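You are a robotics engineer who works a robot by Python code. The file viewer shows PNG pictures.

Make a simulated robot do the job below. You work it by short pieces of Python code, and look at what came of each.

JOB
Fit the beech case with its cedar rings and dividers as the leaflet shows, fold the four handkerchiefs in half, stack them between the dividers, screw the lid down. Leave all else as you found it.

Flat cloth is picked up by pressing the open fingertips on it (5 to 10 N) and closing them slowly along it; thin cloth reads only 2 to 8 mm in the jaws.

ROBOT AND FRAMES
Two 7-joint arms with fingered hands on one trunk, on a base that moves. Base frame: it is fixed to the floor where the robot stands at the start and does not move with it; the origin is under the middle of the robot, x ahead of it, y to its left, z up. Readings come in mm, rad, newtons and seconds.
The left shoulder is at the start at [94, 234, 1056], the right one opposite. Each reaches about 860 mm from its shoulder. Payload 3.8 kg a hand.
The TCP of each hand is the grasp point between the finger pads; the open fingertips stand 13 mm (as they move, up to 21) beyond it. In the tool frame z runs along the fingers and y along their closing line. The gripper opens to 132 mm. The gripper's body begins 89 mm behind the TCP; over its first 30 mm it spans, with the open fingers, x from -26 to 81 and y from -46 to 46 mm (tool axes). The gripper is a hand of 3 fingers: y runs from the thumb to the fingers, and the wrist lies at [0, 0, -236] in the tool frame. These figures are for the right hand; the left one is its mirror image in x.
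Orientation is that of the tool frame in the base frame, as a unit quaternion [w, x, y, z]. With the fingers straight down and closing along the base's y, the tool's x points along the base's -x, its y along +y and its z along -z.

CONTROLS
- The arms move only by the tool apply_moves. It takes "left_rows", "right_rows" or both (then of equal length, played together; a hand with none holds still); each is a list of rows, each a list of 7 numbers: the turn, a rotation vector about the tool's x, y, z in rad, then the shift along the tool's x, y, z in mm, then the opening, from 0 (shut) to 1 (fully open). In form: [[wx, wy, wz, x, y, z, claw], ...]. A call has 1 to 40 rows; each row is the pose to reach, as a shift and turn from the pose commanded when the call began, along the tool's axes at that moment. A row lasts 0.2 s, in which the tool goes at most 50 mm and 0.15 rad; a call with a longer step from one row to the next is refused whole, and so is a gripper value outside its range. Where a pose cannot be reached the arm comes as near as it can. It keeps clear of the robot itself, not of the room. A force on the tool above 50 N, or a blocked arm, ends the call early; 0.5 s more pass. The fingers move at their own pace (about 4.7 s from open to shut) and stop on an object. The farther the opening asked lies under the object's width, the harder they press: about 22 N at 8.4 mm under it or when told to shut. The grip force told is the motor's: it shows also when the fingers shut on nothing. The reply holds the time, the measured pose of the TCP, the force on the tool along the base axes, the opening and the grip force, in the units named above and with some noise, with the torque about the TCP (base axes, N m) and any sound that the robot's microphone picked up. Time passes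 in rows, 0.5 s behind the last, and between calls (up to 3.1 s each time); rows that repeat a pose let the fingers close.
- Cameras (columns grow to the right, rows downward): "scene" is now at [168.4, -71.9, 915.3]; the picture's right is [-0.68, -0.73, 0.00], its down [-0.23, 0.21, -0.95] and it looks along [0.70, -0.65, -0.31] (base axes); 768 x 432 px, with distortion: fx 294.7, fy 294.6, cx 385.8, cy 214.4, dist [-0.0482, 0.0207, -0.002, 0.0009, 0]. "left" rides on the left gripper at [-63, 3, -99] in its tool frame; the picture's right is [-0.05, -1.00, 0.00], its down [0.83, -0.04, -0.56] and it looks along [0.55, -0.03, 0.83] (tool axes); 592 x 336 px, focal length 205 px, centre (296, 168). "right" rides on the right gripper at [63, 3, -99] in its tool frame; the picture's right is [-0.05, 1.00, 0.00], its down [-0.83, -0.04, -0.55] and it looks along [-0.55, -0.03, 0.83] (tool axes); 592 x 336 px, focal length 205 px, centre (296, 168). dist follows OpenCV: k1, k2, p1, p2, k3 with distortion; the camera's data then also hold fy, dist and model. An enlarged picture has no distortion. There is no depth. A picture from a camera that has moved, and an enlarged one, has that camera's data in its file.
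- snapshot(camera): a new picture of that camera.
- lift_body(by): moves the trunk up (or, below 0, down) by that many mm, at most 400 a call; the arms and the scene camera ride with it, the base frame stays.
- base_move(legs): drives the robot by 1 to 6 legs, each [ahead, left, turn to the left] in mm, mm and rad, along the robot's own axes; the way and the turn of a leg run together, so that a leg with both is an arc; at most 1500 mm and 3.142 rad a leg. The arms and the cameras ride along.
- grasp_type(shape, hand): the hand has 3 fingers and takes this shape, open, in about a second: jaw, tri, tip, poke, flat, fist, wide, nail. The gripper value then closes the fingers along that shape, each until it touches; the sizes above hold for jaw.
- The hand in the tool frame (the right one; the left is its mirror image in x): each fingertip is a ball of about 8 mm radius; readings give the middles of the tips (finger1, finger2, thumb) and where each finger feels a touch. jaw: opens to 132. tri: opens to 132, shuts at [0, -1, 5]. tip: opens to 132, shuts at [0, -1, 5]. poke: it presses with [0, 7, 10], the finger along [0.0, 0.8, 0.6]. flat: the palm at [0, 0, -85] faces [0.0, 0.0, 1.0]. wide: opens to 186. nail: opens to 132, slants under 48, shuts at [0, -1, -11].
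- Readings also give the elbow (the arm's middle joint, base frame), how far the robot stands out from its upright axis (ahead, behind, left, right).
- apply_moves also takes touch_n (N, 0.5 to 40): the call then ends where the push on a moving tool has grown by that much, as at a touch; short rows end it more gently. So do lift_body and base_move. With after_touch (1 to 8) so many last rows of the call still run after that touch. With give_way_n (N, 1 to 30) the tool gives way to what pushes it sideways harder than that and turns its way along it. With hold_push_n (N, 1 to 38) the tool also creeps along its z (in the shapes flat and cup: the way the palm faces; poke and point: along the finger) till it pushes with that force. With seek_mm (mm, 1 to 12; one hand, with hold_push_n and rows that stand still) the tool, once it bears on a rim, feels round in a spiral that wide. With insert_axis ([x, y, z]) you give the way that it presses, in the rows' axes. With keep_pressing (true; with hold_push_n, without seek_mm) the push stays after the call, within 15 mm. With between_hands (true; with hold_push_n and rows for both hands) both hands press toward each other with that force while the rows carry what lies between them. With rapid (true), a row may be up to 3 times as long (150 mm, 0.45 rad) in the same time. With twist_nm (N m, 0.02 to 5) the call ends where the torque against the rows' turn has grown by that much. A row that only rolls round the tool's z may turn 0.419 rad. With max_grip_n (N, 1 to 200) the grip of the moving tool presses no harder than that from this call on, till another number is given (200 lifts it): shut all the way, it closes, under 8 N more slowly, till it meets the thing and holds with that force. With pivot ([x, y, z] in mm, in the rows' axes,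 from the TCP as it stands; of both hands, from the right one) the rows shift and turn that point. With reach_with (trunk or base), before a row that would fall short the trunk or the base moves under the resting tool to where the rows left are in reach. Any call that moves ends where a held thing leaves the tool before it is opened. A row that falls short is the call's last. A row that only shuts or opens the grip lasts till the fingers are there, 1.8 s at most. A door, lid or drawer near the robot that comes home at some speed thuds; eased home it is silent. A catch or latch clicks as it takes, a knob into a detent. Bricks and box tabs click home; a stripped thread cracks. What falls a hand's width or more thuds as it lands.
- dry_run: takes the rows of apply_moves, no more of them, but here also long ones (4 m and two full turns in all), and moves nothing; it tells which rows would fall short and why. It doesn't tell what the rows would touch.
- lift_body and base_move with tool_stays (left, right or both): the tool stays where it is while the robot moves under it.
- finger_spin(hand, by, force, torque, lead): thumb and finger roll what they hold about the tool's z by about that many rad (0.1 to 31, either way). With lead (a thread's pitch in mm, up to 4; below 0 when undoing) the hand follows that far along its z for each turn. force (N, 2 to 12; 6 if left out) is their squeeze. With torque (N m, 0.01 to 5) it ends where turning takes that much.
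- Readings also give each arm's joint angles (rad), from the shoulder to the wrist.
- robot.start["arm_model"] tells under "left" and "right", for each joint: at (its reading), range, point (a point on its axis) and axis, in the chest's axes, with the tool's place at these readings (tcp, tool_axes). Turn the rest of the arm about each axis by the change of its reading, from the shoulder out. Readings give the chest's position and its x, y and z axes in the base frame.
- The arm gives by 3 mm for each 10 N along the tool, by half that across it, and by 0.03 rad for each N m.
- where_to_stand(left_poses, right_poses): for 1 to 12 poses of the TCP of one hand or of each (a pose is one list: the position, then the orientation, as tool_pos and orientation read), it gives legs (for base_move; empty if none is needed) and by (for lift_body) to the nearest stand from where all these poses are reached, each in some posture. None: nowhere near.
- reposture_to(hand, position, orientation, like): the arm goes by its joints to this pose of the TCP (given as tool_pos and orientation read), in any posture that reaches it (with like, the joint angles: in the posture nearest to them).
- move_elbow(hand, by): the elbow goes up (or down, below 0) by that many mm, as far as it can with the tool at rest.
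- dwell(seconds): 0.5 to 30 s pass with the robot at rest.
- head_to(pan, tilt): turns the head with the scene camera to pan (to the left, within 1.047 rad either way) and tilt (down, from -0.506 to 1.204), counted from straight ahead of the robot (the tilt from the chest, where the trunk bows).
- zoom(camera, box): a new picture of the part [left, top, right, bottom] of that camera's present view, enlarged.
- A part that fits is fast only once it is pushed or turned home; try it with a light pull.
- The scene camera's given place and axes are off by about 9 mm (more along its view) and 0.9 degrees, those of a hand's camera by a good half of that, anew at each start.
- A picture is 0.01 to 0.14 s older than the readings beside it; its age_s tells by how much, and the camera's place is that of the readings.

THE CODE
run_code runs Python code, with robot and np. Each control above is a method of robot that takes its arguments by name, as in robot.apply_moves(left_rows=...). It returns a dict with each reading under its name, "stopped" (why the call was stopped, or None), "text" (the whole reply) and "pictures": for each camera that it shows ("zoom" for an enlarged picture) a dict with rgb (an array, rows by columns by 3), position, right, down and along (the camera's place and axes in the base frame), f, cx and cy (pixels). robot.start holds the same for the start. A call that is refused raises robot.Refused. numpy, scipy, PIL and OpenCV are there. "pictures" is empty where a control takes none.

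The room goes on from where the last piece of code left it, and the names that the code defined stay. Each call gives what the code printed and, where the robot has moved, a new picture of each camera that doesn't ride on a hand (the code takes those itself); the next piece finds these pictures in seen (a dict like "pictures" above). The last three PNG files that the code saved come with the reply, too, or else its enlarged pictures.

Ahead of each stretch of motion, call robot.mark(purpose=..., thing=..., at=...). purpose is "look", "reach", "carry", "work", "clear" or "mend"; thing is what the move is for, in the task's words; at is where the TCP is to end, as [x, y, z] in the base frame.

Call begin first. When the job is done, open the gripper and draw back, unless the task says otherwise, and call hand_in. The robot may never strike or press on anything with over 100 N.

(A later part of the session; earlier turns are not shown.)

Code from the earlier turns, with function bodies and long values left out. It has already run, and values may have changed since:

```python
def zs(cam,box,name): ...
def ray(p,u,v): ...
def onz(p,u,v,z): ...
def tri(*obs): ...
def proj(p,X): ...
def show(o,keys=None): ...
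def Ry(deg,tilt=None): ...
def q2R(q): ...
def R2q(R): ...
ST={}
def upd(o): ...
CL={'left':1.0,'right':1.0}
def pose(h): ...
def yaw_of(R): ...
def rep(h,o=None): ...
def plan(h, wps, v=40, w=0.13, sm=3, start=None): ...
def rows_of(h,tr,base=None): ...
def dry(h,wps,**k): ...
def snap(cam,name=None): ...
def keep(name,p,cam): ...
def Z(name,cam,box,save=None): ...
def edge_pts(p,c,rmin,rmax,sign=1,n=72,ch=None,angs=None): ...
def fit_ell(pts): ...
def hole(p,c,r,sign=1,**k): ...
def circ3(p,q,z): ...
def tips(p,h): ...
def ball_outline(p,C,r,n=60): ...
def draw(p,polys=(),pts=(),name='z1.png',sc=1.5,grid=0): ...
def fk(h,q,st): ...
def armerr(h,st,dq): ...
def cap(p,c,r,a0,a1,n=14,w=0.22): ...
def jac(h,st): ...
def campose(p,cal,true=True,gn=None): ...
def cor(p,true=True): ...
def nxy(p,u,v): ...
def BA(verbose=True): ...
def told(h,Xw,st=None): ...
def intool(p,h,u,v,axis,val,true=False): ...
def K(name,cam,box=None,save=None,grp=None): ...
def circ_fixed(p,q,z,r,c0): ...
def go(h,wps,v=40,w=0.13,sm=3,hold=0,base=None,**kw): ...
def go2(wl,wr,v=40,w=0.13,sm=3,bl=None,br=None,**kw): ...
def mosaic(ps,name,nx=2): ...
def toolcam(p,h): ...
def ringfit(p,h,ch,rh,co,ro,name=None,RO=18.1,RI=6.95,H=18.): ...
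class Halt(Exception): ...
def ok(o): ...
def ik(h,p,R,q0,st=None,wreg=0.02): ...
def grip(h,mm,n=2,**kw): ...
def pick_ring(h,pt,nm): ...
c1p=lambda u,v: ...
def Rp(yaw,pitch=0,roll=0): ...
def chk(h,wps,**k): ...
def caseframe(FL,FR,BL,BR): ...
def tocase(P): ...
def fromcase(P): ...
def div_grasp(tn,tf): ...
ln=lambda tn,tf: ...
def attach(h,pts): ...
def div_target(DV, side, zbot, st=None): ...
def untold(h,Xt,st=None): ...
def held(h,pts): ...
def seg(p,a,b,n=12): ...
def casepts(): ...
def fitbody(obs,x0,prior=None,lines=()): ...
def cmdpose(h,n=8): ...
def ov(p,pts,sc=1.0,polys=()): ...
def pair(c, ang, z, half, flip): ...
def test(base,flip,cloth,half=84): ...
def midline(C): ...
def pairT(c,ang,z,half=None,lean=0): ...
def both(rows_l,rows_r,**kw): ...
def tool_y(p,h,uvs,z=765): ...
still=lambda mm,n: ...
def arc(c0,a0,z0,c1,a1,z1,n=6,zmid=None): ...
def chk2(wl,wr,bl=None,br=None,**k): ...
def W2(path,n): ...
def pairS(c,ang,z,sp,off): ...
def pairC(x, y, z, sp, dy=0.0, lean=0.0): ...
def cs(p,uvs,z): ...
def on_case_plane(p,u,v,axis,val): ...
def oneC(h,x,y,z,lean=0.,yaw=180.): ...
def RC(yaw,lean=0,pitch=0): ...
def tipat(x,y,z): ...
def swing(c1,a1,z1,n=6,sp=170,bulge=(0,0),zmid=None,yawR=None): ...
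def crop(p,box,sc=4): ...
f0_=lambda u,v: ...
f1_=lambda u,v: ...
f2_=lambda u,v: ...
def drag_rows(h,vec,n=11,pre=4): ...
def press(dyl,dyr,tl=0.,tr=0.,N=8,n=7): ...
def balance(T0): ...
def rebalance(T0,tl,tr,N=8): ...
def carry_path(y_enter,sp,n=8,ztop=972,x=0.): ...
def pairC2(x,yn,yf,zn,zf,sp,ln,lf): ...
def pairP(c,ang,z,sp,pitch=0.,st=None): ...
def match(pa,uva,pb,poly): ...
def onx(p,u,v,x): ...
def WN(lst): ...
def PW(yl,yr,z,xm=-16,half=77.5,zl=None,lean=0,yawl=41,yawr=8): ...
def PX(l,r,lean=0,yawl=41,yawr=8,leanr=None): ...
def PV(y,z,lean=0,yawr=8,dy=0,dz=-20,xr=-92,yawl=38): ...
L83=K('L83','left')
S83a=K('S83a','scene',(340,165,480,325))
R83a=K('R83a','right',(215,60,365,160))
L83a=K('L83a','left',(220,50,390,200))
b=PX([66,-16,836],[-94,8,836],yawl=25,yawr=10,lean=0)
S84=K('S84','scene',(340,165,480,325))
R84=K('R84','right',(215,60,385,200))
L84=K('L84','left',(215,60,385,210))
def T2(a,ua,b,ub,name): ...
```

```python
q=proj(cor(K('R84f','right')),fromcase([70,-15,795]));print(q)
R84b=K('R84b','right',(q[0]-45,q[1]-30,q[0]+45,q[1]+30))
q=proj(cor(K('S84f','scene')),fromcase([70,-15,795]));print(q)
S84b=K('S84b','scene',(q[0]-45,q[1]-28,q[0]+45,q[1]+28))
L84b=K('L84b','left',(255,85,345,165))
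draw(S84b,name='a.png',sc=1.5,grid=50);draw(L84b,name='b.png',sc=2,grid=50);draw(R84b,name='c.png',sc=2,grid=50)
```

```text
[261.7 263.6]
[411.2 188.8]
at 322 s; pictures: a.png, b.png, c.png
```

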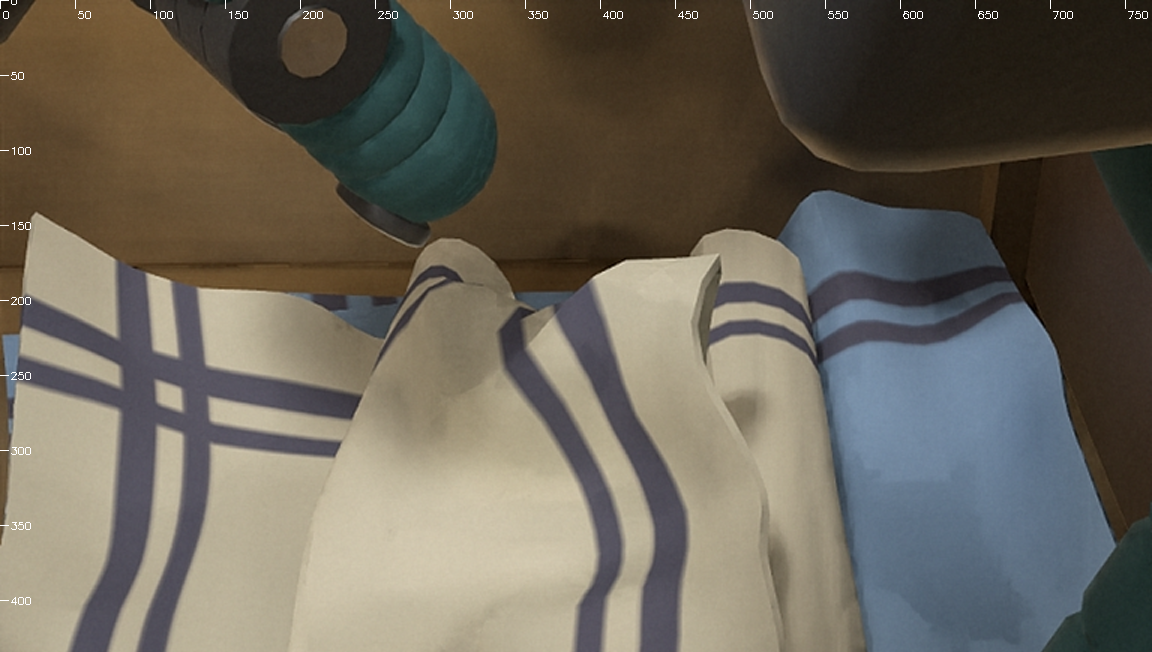

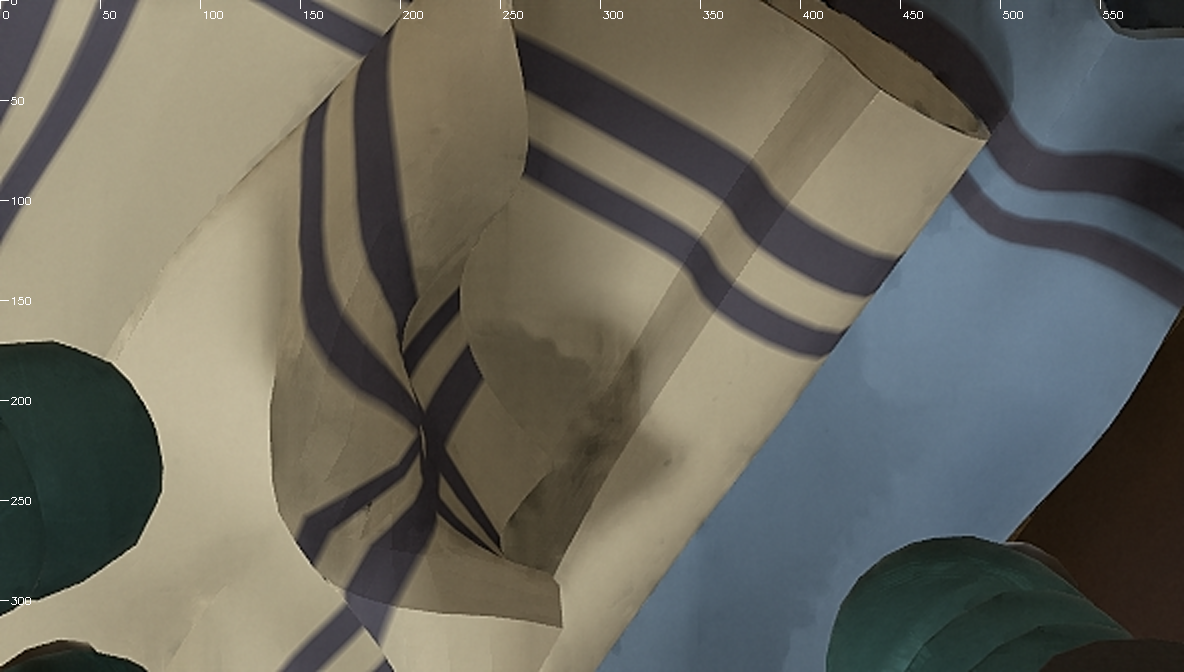

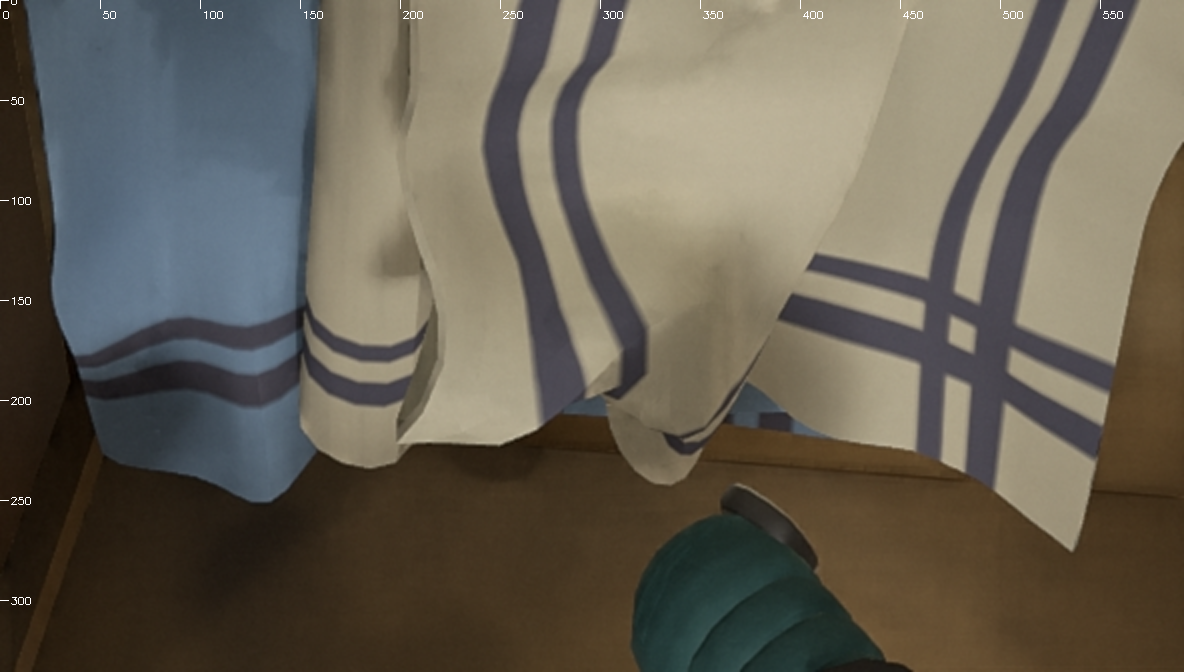

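```python
a=PX([87,3,822],[-97,16,826],yawl=0,yawr=7);b=PX([87,3,796],[-97,16,796],yawl=0,yawr=7)
robot.mark(purpose='mend',thing='white handkerchief: even out its halves',at=[float(x) for x in b[1]['p']])
wl=[dict(a[0],o=26,n=4)];wr=[dict(a[1],o=28,n=4)]
chk2(wl+[b[0]],wr+[b[1]])
ok(go2(wl,wr,sm=1))
ok(go2([dict(b[0],v=8)],[dict(b[1],v=8)],sm=0,touch_n=4))
L85=K('L85','left');R85=K('R85','right');mosaic([L85,R85],'a.png')
print(tocase(untold('left',pose('left')[0])),tocase(untold('right',pose('right')[0])))
```

```text
spacing 184.5; spacing 184.5; left t 323.5 p [ 733.9 -828.4  822.3] yaw -4.8 z [-0.0, -0.002, -1.0] open 25.9 grip 0.2 F [0.4, -0.2, -0.1] T [0.01, 0.06, 0.01] stop None
right t 323.5 p [ 548.  -805.2  825.1] yaw 2.5 z [0.002, -0.002, -1.0] open 27.6 grip 0.0 F [0.1, -0.5, -0.3] T [0.08, 0.01, 0.0] stop None
left t 325.2 p [ 733.6 -829.6  796.5] yaw -4.8 z [0.002, -0.002, -1.0] open 25.9 grip 0.1 F [0.3, -0.2, 0.0] T [0.0, 0.05, 0.02] stop None
right t 325.2 p [ 548.1 -804.   794.9] yaw 2.1 z [0.004, 0.008, -1.0] open 27.6 grip 0.1 F [-0.2, -0.2, 0.0] T [0.04, -0.05, -0.01] stop None
[ 86.8   2.  796.5] [-97.2  17.2 796. ]
at 325 s; pictures: scene, a.png
```

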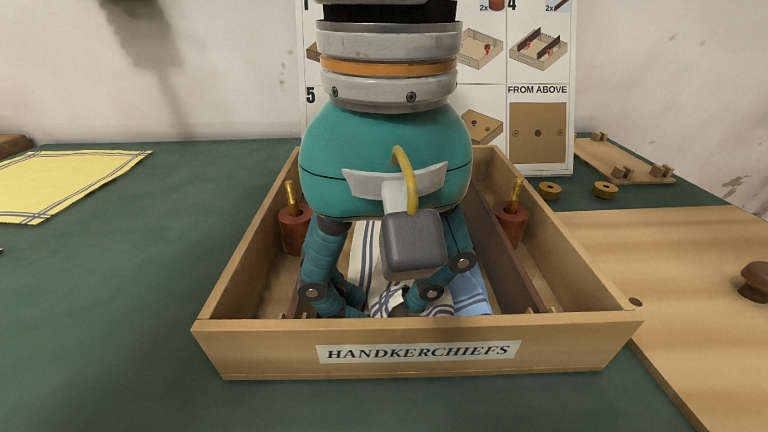

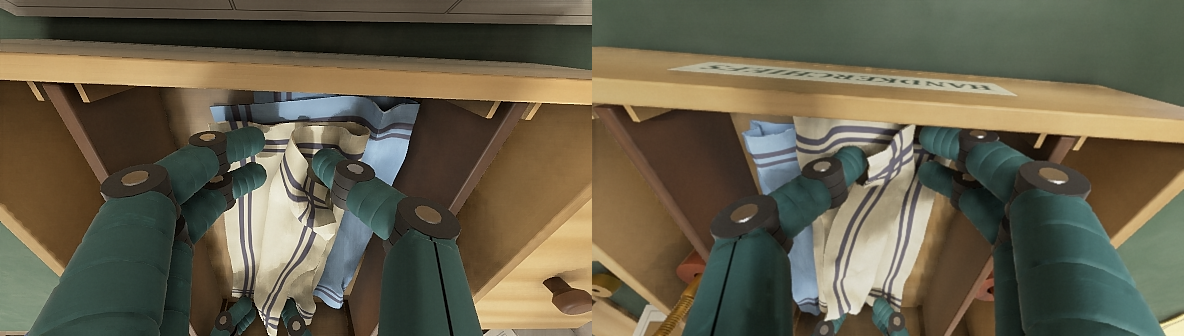

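```python
def spread(o0,d,pre=5,n=5): return [[0,0,0,0,0,0,o0/132]]*pre+[[0,0,0,0,-d*k/n/2,0,(o0+d*k/n)/132] for k in range(1,n+1)]+[[0,0,0,0,-d/2,0,(o0+d)/132]]
o=both(spread(26,22),spread(28,18),hold_push_n=4)
L86=K('L86','left');R86=K('R86','right');mosaic([L85,R85,L86,R86],'a.png')
print(tocase(untold('left',pose('left')[0])),tocase(untold('right',pose('right')[0])),ST['left_touch'],ST['right_touch'])
```

```text
left t 327.9 p [ 732.4 -840.7  783.7] yaw -4.8 z [0.002, -0.002, -1.0] open 47.9 grip 12.2 F [0.1, 0.1, 3.7] T [0.02, 0.03, 0.02] stop None
right t 327.9 p [ 548.9 -812.7  785.1] yaw 1.9 z [0.004, 0.004, -1.0] open 47.9 grip 0.1 F [0.0, 1.0, 3.4] T [-0.09, -0.03, 0.01] stop None
[ 86.5  -9.2 783.8] [-95.6   8.7 786.2] [[-13.5, 24.2, 14.4], [8.9, 24.9, 13.6], None] [None, None, [2.9, -28.3, 14.2]]
at 328 s; pictures: scene, a.png
```

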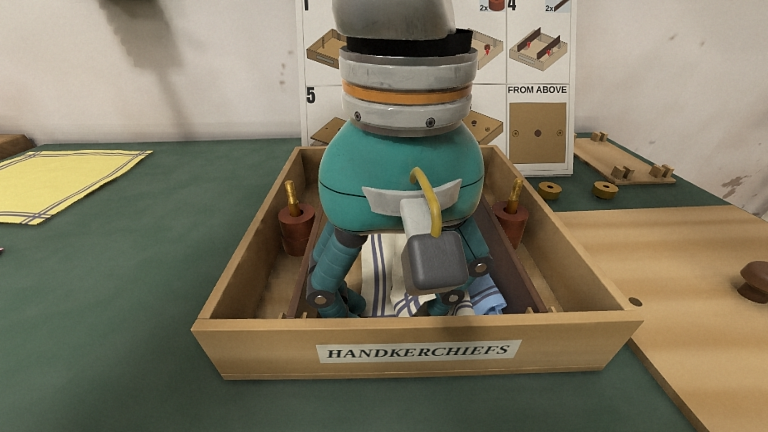

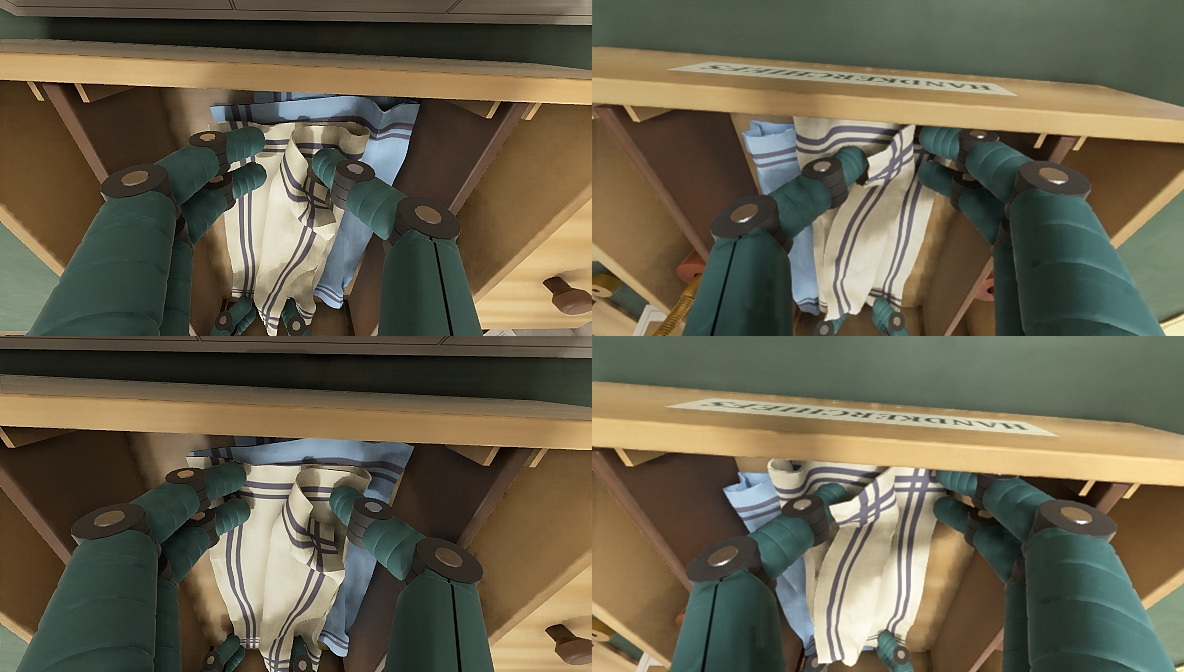

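```python
L86a=K('L86a','left',(170,90,430,300));R86a=K('R86a','right',(120,100,400,300))
draw(L86a,name='a.png',sc=2,grid=50);draw(R86a,name='b.png',sc=2,grid=50)
```

```text
at 328 s; pictures: a.png, b.png
```

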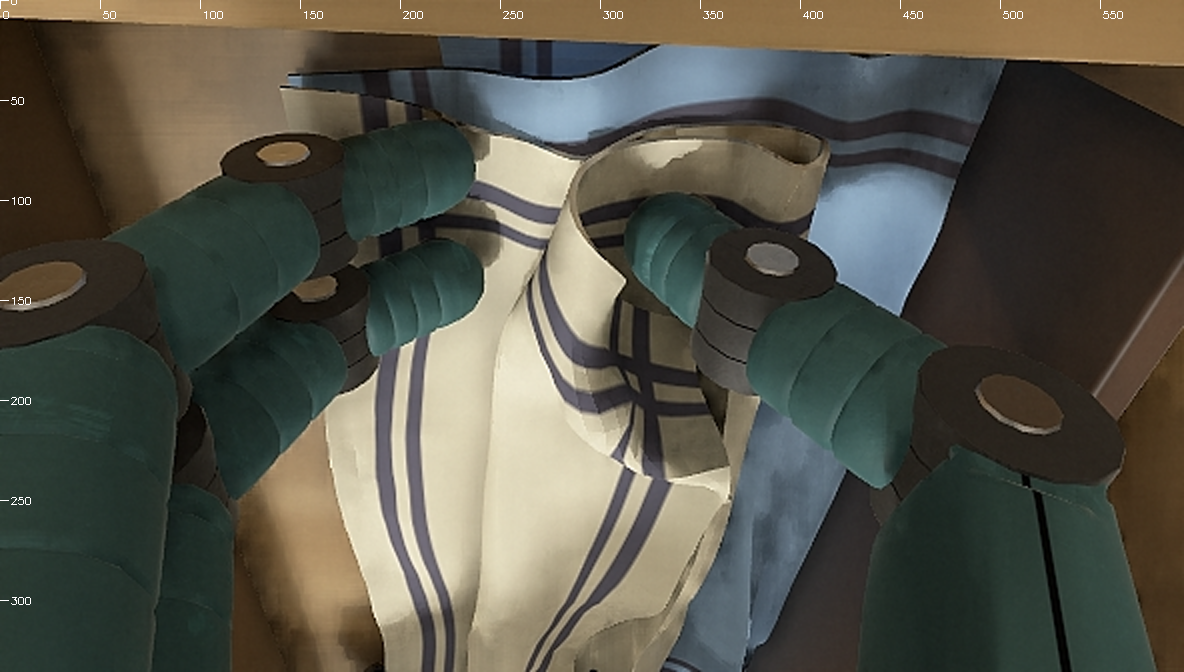

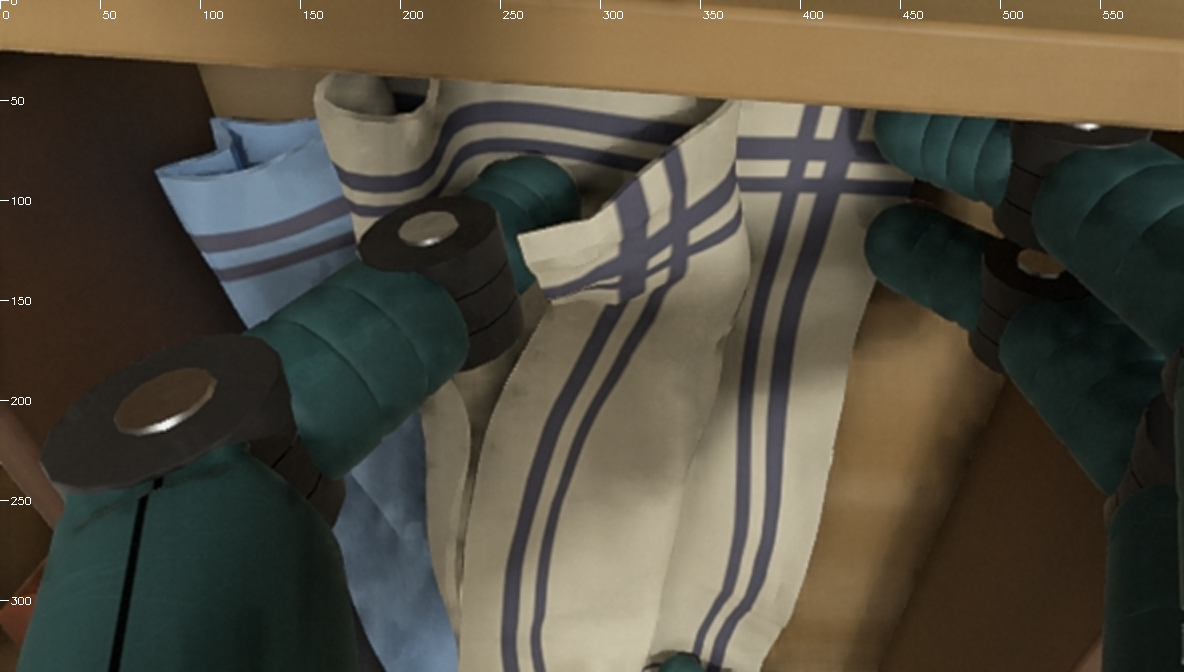

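```python
q=proj(cor(R86),fromcase([50,-15,800]));print(q)
R86b=K('R86b','right',(q[0]-55,q[1]-45,q[0]+55,min(q[1]+35,336)))
L86b=K('L86b','left',(270,150,370,250))
draw(R86b,name='a.png',sc=2,grid=50);draw(L86b,name='b.png',sc=2,grid=50)
```

```text
[261.3 310.3]
at 328 s; pictures: a.png, b.png
```

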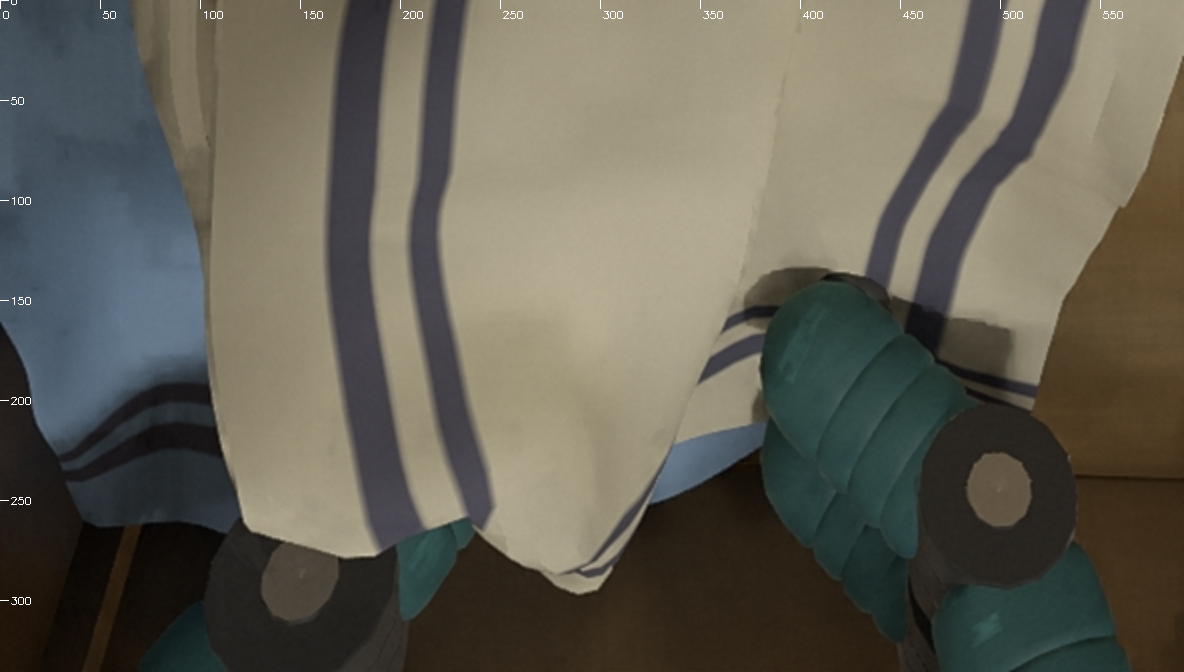

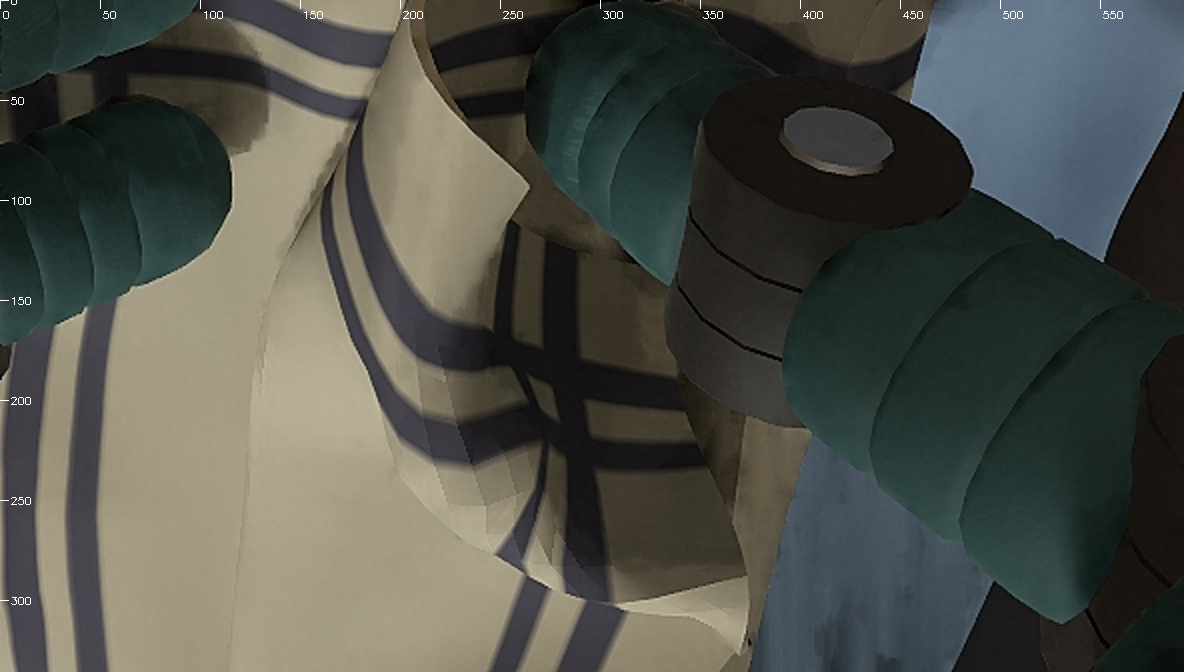

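```python
T2(R86b,(123,264),L86b,(373,305),'hem kink');T2(R86b,(198,270),L86b,(296,301),'outer stripe at ridge');T2(R86b,(238,262),L86b,(261,284),'inner stripe at ridge')
for z in (790,797,804): print(z,'crossing',tocase(onz(cor(L86b),283,187,z)),'tip?',tocase(onz(cor(L86b),335,140,z)),'far edge kink',tocase(onz(cor(L86b),264,93,z)))
for z in (800,806,812): print(z,'A tip',tocase(onz(cor(R86a),259,117,z)),'A cross',tocase(onz(cor(R86a),317,128,z)))
print('2nd fold near',tocase(onz(cor(R86a),370,85,784)),'lower hem',tocase(onz(cor(R86a),456,92,772)),'crease',tocase(onz(cor(R86a),160,50,790)),'C',tocase(onz(cor(L86a),140,44,785)),'far crease',tocase(onz(cor(L86a),413,78,783)))
```

```text
hem kink [ 52.3 -42.6 806.6] [2.8, 2.8]
outer stripe at ridge [ 54.1 -29.4 807. ] [2.6, 2.6]
inner stripe at ridge [ 56.2 -23.3 805.2] [2.1, 2.1]
790 crossing [ 63.8 -25.4 790. ] tip? [ 74.8 -32.9 790. ] far edge kink [ 84.  -20.3 790. ]
797 crossing [ 70.6 -24.  797. ] tip? [ 80.7 -31.  797. ] far edge kink [ 89.2 -19.4 797. ]
804 crossing [ 77.3 -22.7 804. ] tip? [ 86.6 -29.1 804. ] far edge kink [ 94.3 -18.5 804. ]
800 A tip [-98.8 -21.6 800. ] A cross [-96.1  -5.5 800. ]
806 A tip [-103.1  -19.8  806. ] A cross [-100.6   -4.9  806. ]
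812 A tip [-107.3  -18.   812. ] A cross [-105.    -4.2  812. ]
2nd fold near [-102.3    9.5  784. ] lower hem [-94.9  41.4 772. ] crease [-112.6  -50.1  790. ] C [113.   32.1 785. ] far crease [104.6 -51.  783. ]
at 328 s; pictures: none, as the robot has not moved
```

```python
n=4
rl=[[0,0,0,0,0,0,48/132]]+[[0,0,0,0,13*k/n,0,48/132] for k in range(1,n+1)]
rr=[[0,0,0,0,0,0,46/132]]+[[0,0,0,0,6*k/n,0,(46-12*k/n)/132] for k in range(1,n+1)]
ok(both(rl,rr,hold_push_n=3.5))
a=PX([86,4,826],[-95,12,800],yawl=0,yawr=7);b=PX([49,-10,828],[-95,12,803],yawl=0,yawr=7)
ok(go2([dict(a[0],v=16),dict(b[0],v=20,o=46)],[dict(a[1],n=2),dict(b[1],n=2)],sm=1))
L87=K('L87','left',(170,60,430,300));R87=K('R87','right',(150,80,400,336))
draw(L87,name='a.png',sc=2,grid=50);draw(R87,name='b.png',sc=2,grid=50)
print(tocase(untold('left',pose('left')[0])),tocase(untold('right',pose('right')[0])))
```

```text
left t 329.9 p [ 733.6 -827.4  783.4] yaw -4.8 z [0.002, -0.004, -1.0] open 29.4 grip 0.1 F [0.2, -1.4, 3.5] T [0.02, 0.04, 0.01] stop None
right t 329.9 p [ 548.7 -807.2  782.9] yaw 1.9 z [0.004, 0.008, -1.0] open 20.6 grip 2.1 F [-0.3, 0.0, 4.3] T [0.05, -0.01, 0.0] stop None
spacing 183.0; spacing 147.8; left t 331.5 p [ 695.3 -838.4  826.7] yaw -4.7 z [0.004, 0.006, -1.0] open 45.1 grip 0.1 F [0.3, -0.2, 0.0] T [0.0, 0.06, 0.0] stop None
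right t 331.5 p [ 550.  -809.9  800.8] yaw 1.9 z [0.002, -0.002, -1.0] open 18.2 grip 0.1 F [-0.1, -0.1, -0.2] T [0.02, -0.04, -0.01] stop None
[ 49.2  -9.5 826.7] [-94.8  11.5 801.9]
at 331 s; pictures: scene, a.png, b.png
```

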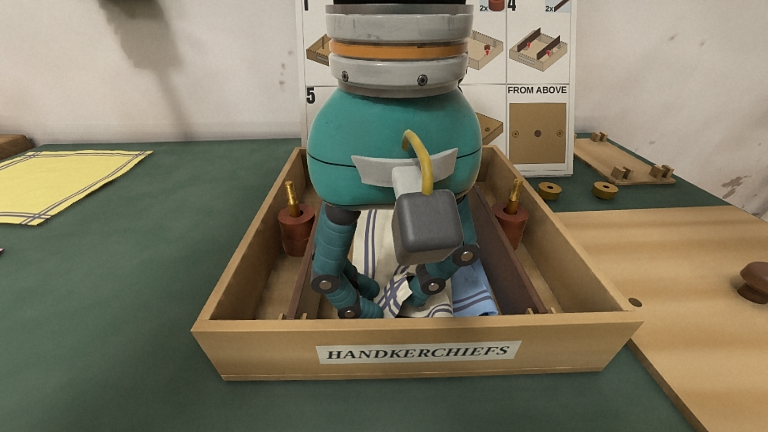

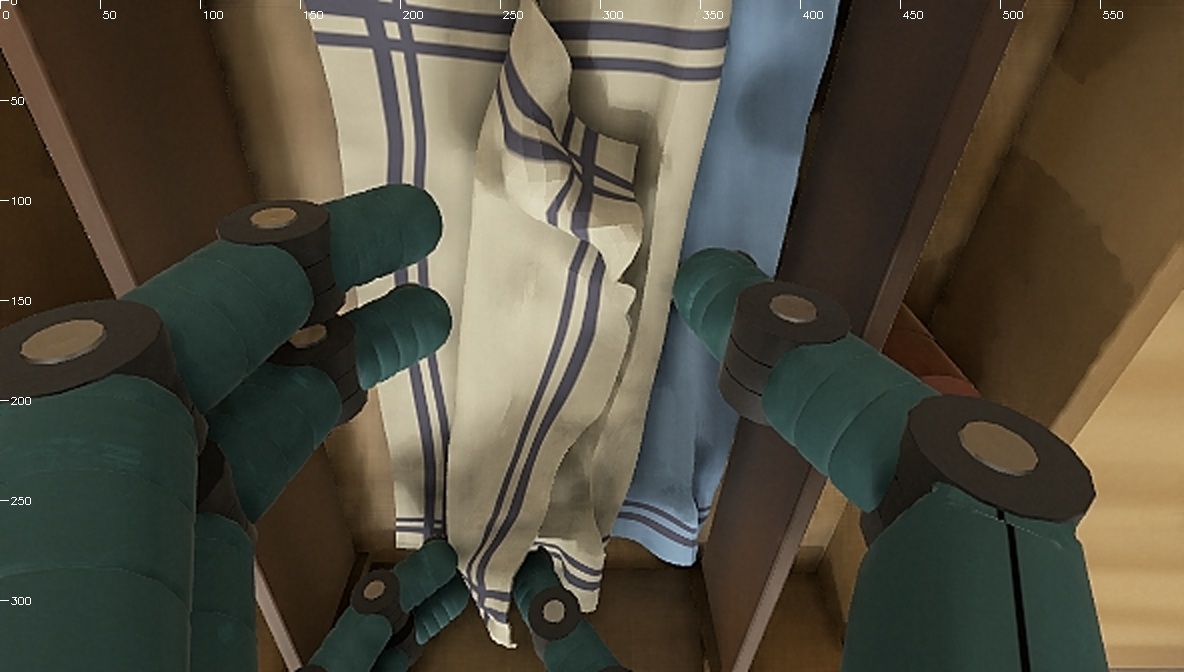

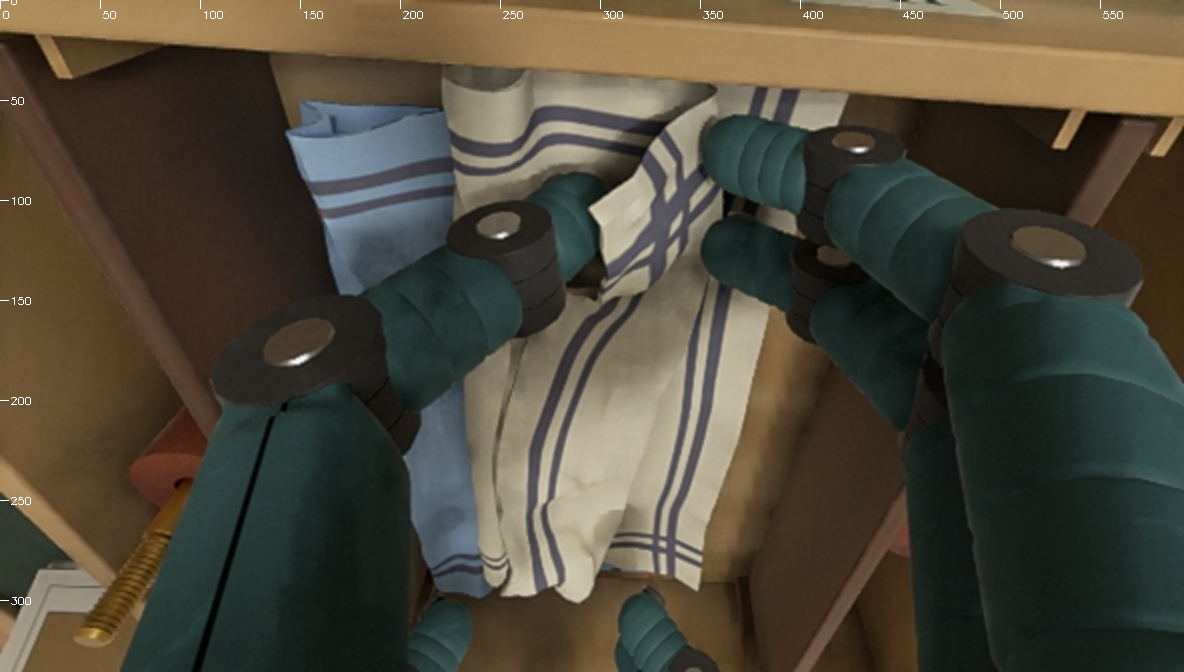

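```python
T2(R87,(294,103),L87,(256,323),'A tip');T2(R87,(329,114),L87,(241,299),'A crossing');T2(R87,(250,297),L87,(319,120),'hem kink');T2(R87,(268,295),L87,(296,123),'outer stripe ridge')
for z in (797,804): print(z,[tocase(onz(cor(L87),*uv,z)) for uv in [(310,141),(317,147),(313,175),(300,205)]],'B tip',tocase(onz(cor(L87),319,73,z)))
print('2nd fold',tocase(onz(cor(L87),235,140,786)),'crease',tocase(onz(cor(L87),343,130,785)),'lower hem',tocase(onz(cor(L87),170,100,775)),tocase(onz(cor(R87),424,47,772)),'near crease',tocase(onz(cor(R87),221,45,790)),'C',tocase(onz(cor(R87),349,294,786)))
print(ST['right_fingertips'],ST['left_fingertips'],CL)
```

```text
A tip [-106.7    1.3  818.2] [2.7, 2.7]
A crossing [-95.5  13.4 806.8] [2.2, 2.2]
hem kink [ 53.9 -28.7 811.8] [3.0, 3.0]
outer stripe ridge [ 52.  -17.7 811.1] [1.8, 1.8]
797 [array([ 34.8, -24.3, 797. ]), array([ 31.4, -28.2, 797. ]), array([ 13. , -27.7, 797. ]), array([ -9.9, -22. , 797. ])] B tip [ 70.  -25.3 797. ]
804 [array([ 39.1, -23.5, 804. ]), array([ 35.8, -27.2, 804. ]), array([ 18.5, -26.8, 804. ]), array([ -3.1, -21.4, 804. ])] B tip [ 72.3 -24.5 804. ]
2nd fold [ 26.9  15.9 786. ] crease [ 35.3 -42.9 785. ] lower hem [ 44.2  52.  775. ] [-113.5   54.5  772. ] near crease [-114.7  -33.7  790. ] C [105.5  43.9 786. ]
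[[12.1, 16.5, 5.6], [-11.9, 15.8, 4.5], [-0.4, -18.6, 3.7]] [[-11.4, 31.1, 5.4], [11.7, 31.2, 5.3], [-0.1, -31.0, 4.3]] {'left': 0.3484848484848485, 'right': 0.25757575757575757}
at 331 s; pictures: none, as the robot has not moved
```

```python
a=PX([56,-11,799],[-92,13,809],yawl=0,yawr=7);b=PX([56,-6,800],[-92,13,809],yawl=0,yawr=7);c=PX([56,-2,812],[-92,13,809],yawl=0,yawr=7)
robot.mark(purpose='mend',thing='white handkerchief: take the flopped hem again',at=[float(x) for x in c[0]['p']])
CL['right']=18/132
ok(go2([dict(a[0],v=12,o=46),dict(b[0],n=3,o=28),dict(c[0],n=5,o=0)],[dict(a[1],n=2.4,o=18),dict(b[1],n=3,o=18),dict(c[1],n=5,o=0)],sm=1,max_grip_n=25))
ok(both(still(0,2),still(0,2)))
L88=K('L88','left',(170,60,430,300));R88=K('R88','right',(150,80,400,336))
draw(L88,name='a.png',sc=2,grid=50);draw(R88,name='b.png',sc=2,grid=50)
```

```text
spacing 150.3; spacing 149.5; spacing 148.8; left t 334.3 p [ 702.2 -832.   812. ] yaw -4.7 z [-0.006, -0.004, -1.0] open 0.0 grip 10.9 F [0.3, -0.3, -0.1] T [0.02, 0.08, 0.01] stop None
right t 334.3 p [ 552.6 -808.3  808. ] yaw 2.5 z [-0.006, -0.0, -1.0] open 0.0 grip 22.0 F [0.0, -0.1, -0.5] T [0.03, -0.01, -0.02] stop None
left t 334.9 p [ 702.2 -832.1  811.9] yaw -4.7 z [-0.006, -0.004, -1.0] open 0.0 grip 22.5 F [0.3, -0.2, -0.1] T [0.0, 0.07, 0.01] stop None
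right t 334.9 p [ 552.6 -808.3  808. ] yaw 2.5 z [-0.006, -0.0, -1.0] open 0.0 grip 22.7 F [-0.1, 0.0, -0.1] T [0.0, -0.03, -0.02] stop None
    {'left_mean force': [0.3, -0.19, -0.15], 'right_mean force': [-0.12, -0.21, -0.42]}
at 335 s; pictures: scene, a.png, b.png
```

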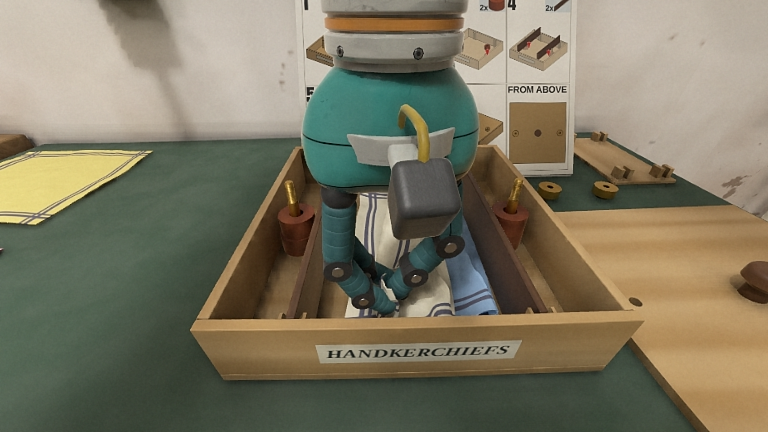

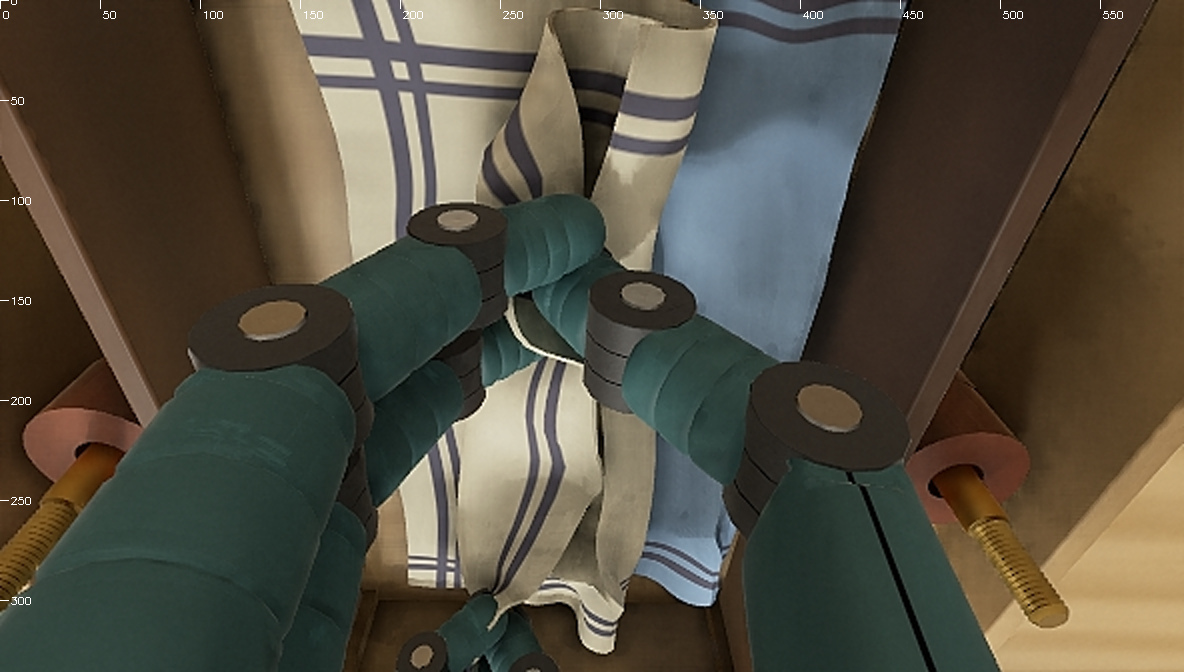

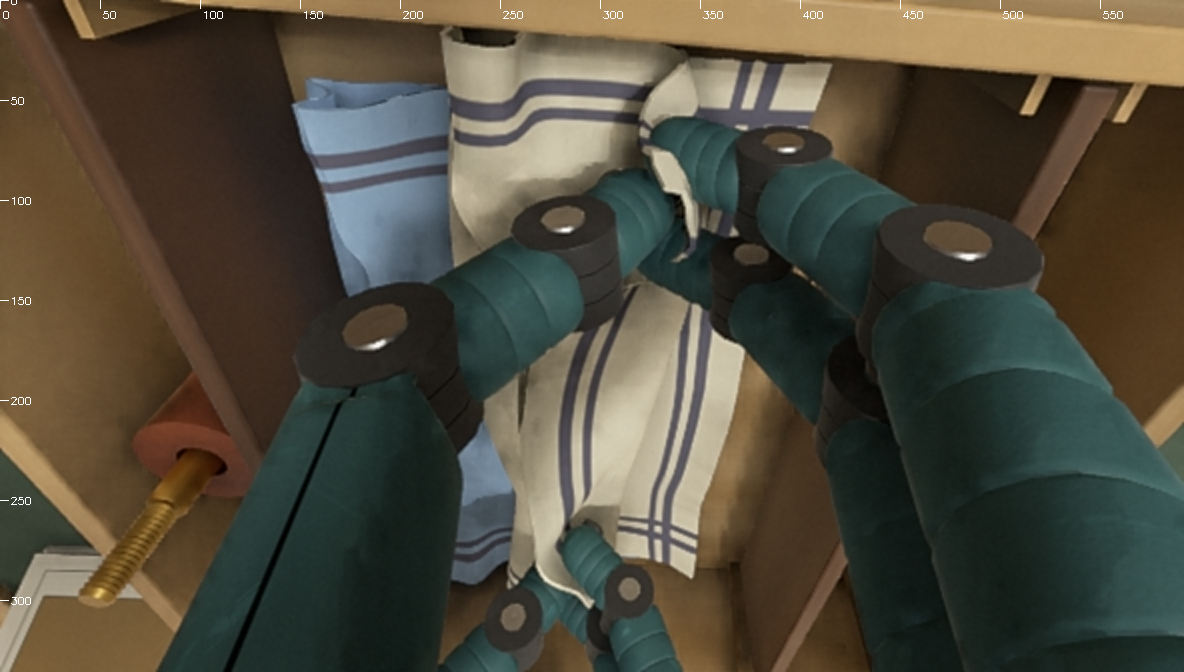

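```python
wl,wr=WN([(PX([56,-10,865],[-92,-8,858],yawl=0,yawr=7),2.5),(PX([56,-66,900],[-92,-66,890],yawl=0,yawr=7),3),(PX([56,-71,878],[-92,-71,868],yawl=0,yawr=7),2.5)])
chk2(wl,wr)
robot.mark(purpose='work',thing='fold the white handkerchief at its middle',at=[float(x) for x in wr[-1]['p']])
ok(go2(wl,wr,sm=1.5))
S89=K('S89','scene',(300,100,560,340));R89=K('R89','right');L89=K('L89','left')
draw(S89,name='a.png',sc=1.5,grid=50);draw(L89,name='b.png',sc=2,grid=50);draw(R89,name='c.png',sc=2,grid=50)
```

```text
spacing 148.2; spacing 148.3; spacing 148.3; left t 337.3 p [ 697.2 -900.4  877.1] yaw -4.6 z [0.004, 0.006, -1.0] open 0.0 grip 22.2 F [0.3, 0.0, -0.1] T [-0.03, 0.07, 0.02] stop None
right t 337.3 p [ 546.2 -892.4  866.8] yaw 2.5 z [-0.002, -0.0, -1.0] open 0.0 grip 21.9 F [0.0, -0.2, -0.3] T [0.04, -0.02, -0.02] stop None
at 337 s; pictures: scene, a.png, b.png, c.png
```

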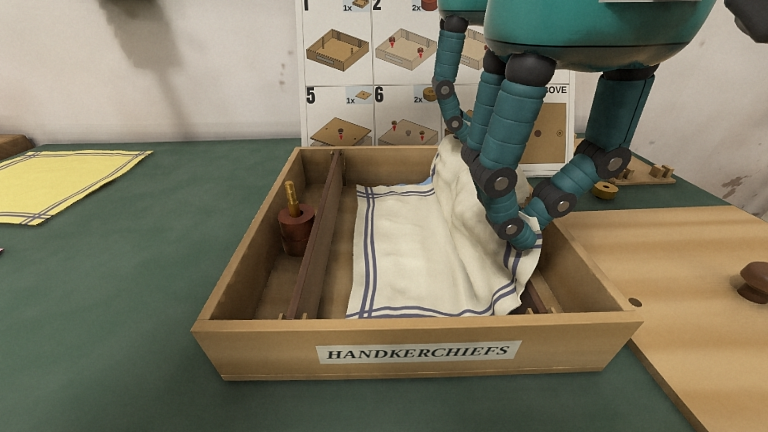

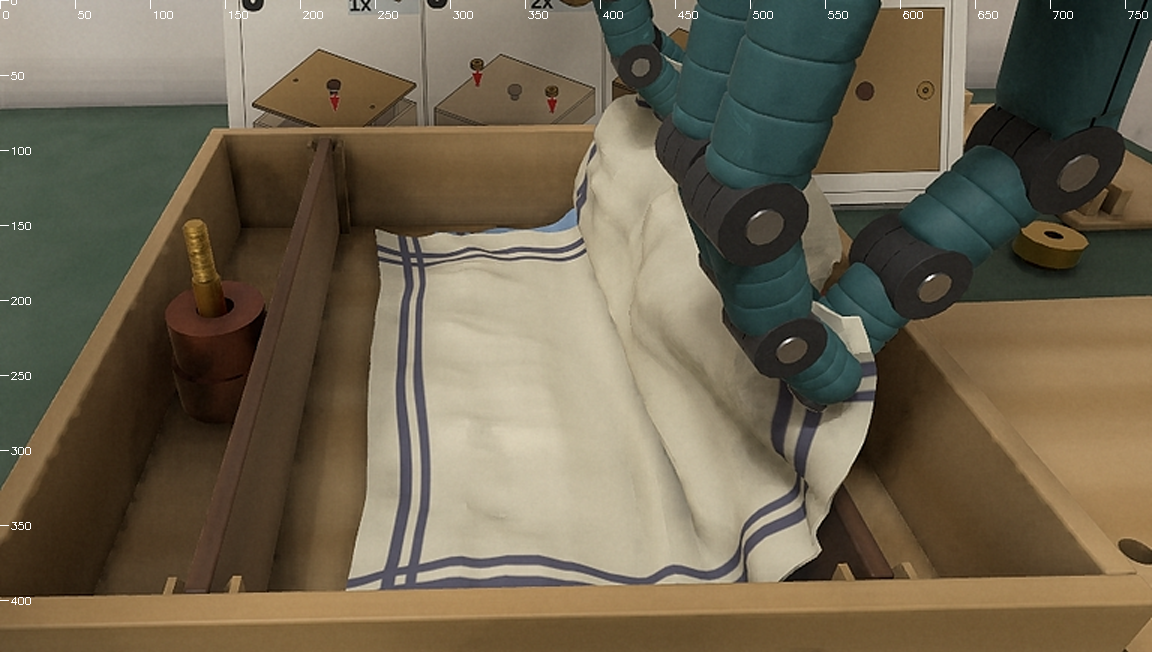

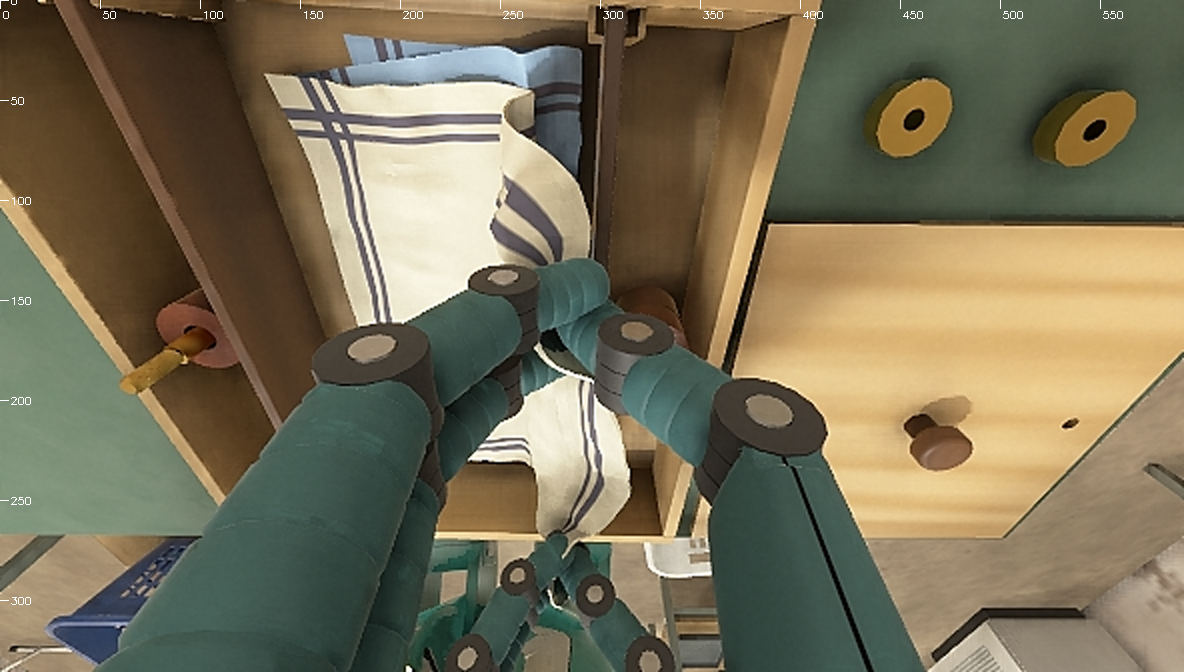

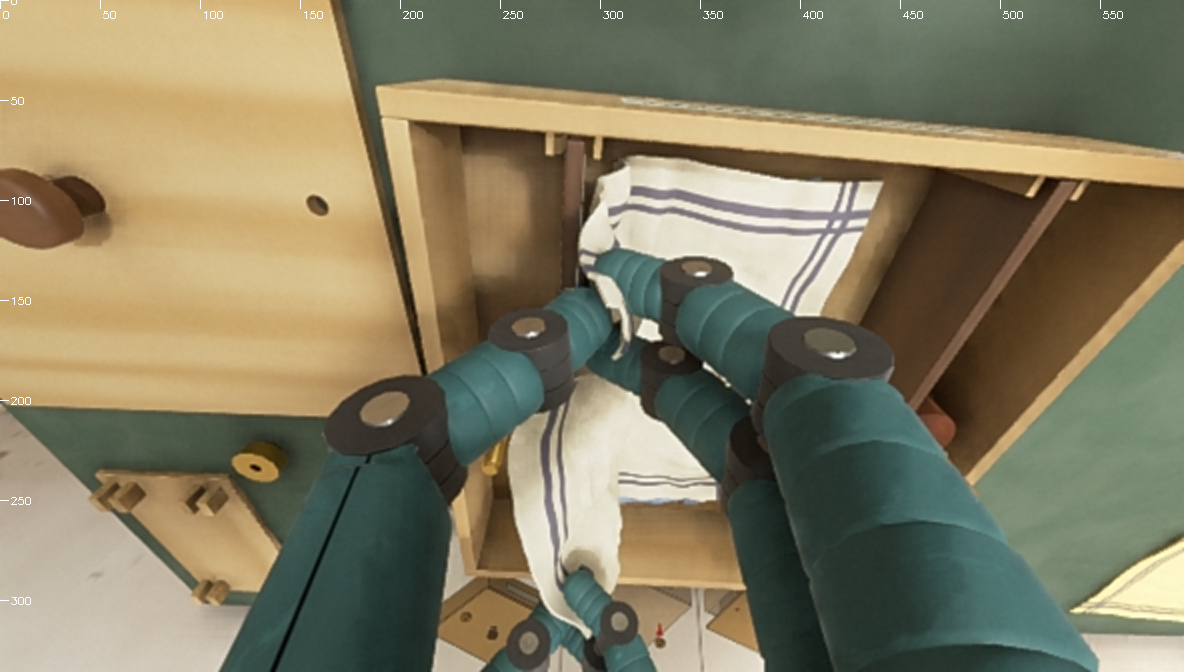

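```python
print('far bend',tocase(onz(cor(L89),266,46,788)),'C',tocase(onz(cor(L89),132,37,780)),'D',tocase(onz(cor(R89),441,91,772)),'near bend',tocase(onz(cor(R89),312,79,792)))
k=dict(yawl=0,yawr=7)
wl,wr=WN([(PX([56,-71,858],[-92,-68,856],**k),2),(PX([56,-56,836],[-92,-56,838],**k),2),(PX([56,-28,812],[-92,-28,813],**k),2.5),(PX([56,0,796],[-92,0,795],**k),2.5),(PX([56,26,791],[-92,27,790],**k),3)])
chk2(wl,wr)
robot.mark(purpose='work',thing='fold the white handkerchief: set its corners on the lower ones',at=[float(x) for x in wr[-1]['p']])
ok(go2(wl,wr,sm=1.5))
R90=K('R90','right');L90=K('L90','left')
draw(L90,name='b.png',sc=2,grid=50);draw(R90,name='c.png',sc=2,grid=50)
print(tocase(untold('left',pose('left')[0])),tocase(untold('right',pose('right')[0])))
```

```text
far bend [107.1 -49.3 788. ] C [107.7  56.7 780. ] D [-115.7   51.3  772. ] near bend [-120.6  -64.4  792. ]
spacing 148.0; spacing 148.0; spacing 148.0; spacing 148.0; spacing 148.0; Traceback (most recent call last):
  File "code175", line 4, in <module>
    chk2(wl,wr)
    ~~~~^^^^^^^
  File "code73", line 6, in chk2
    if 'fall short' in t: raise Halt(t)
                          ^^^^^^^^^^^^^
Halt: right hand would fall short: row 6, 7 (row 6: joint 3, 7 at its end (1 is at the shoulder); short by 13.0 mm and 0.017 rad; another posture of the arm reaches the last pose; with reach_with the robot looks for a place from which the rows are in reach)
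left fingertips at the last pose, as now bent (base frame): [[717.0, -804.0, 787.0], [693.0, -796.0, 784.0], [705.0, -806.0, 787.0]]
right fingertips at the last pose, as now bent (base frame): [[542.0, -790.0, 783.0], [566.0, -793.0, 783.0], [554.0, -800.0, 784.0]]
at 337 s; pictures: scene
```

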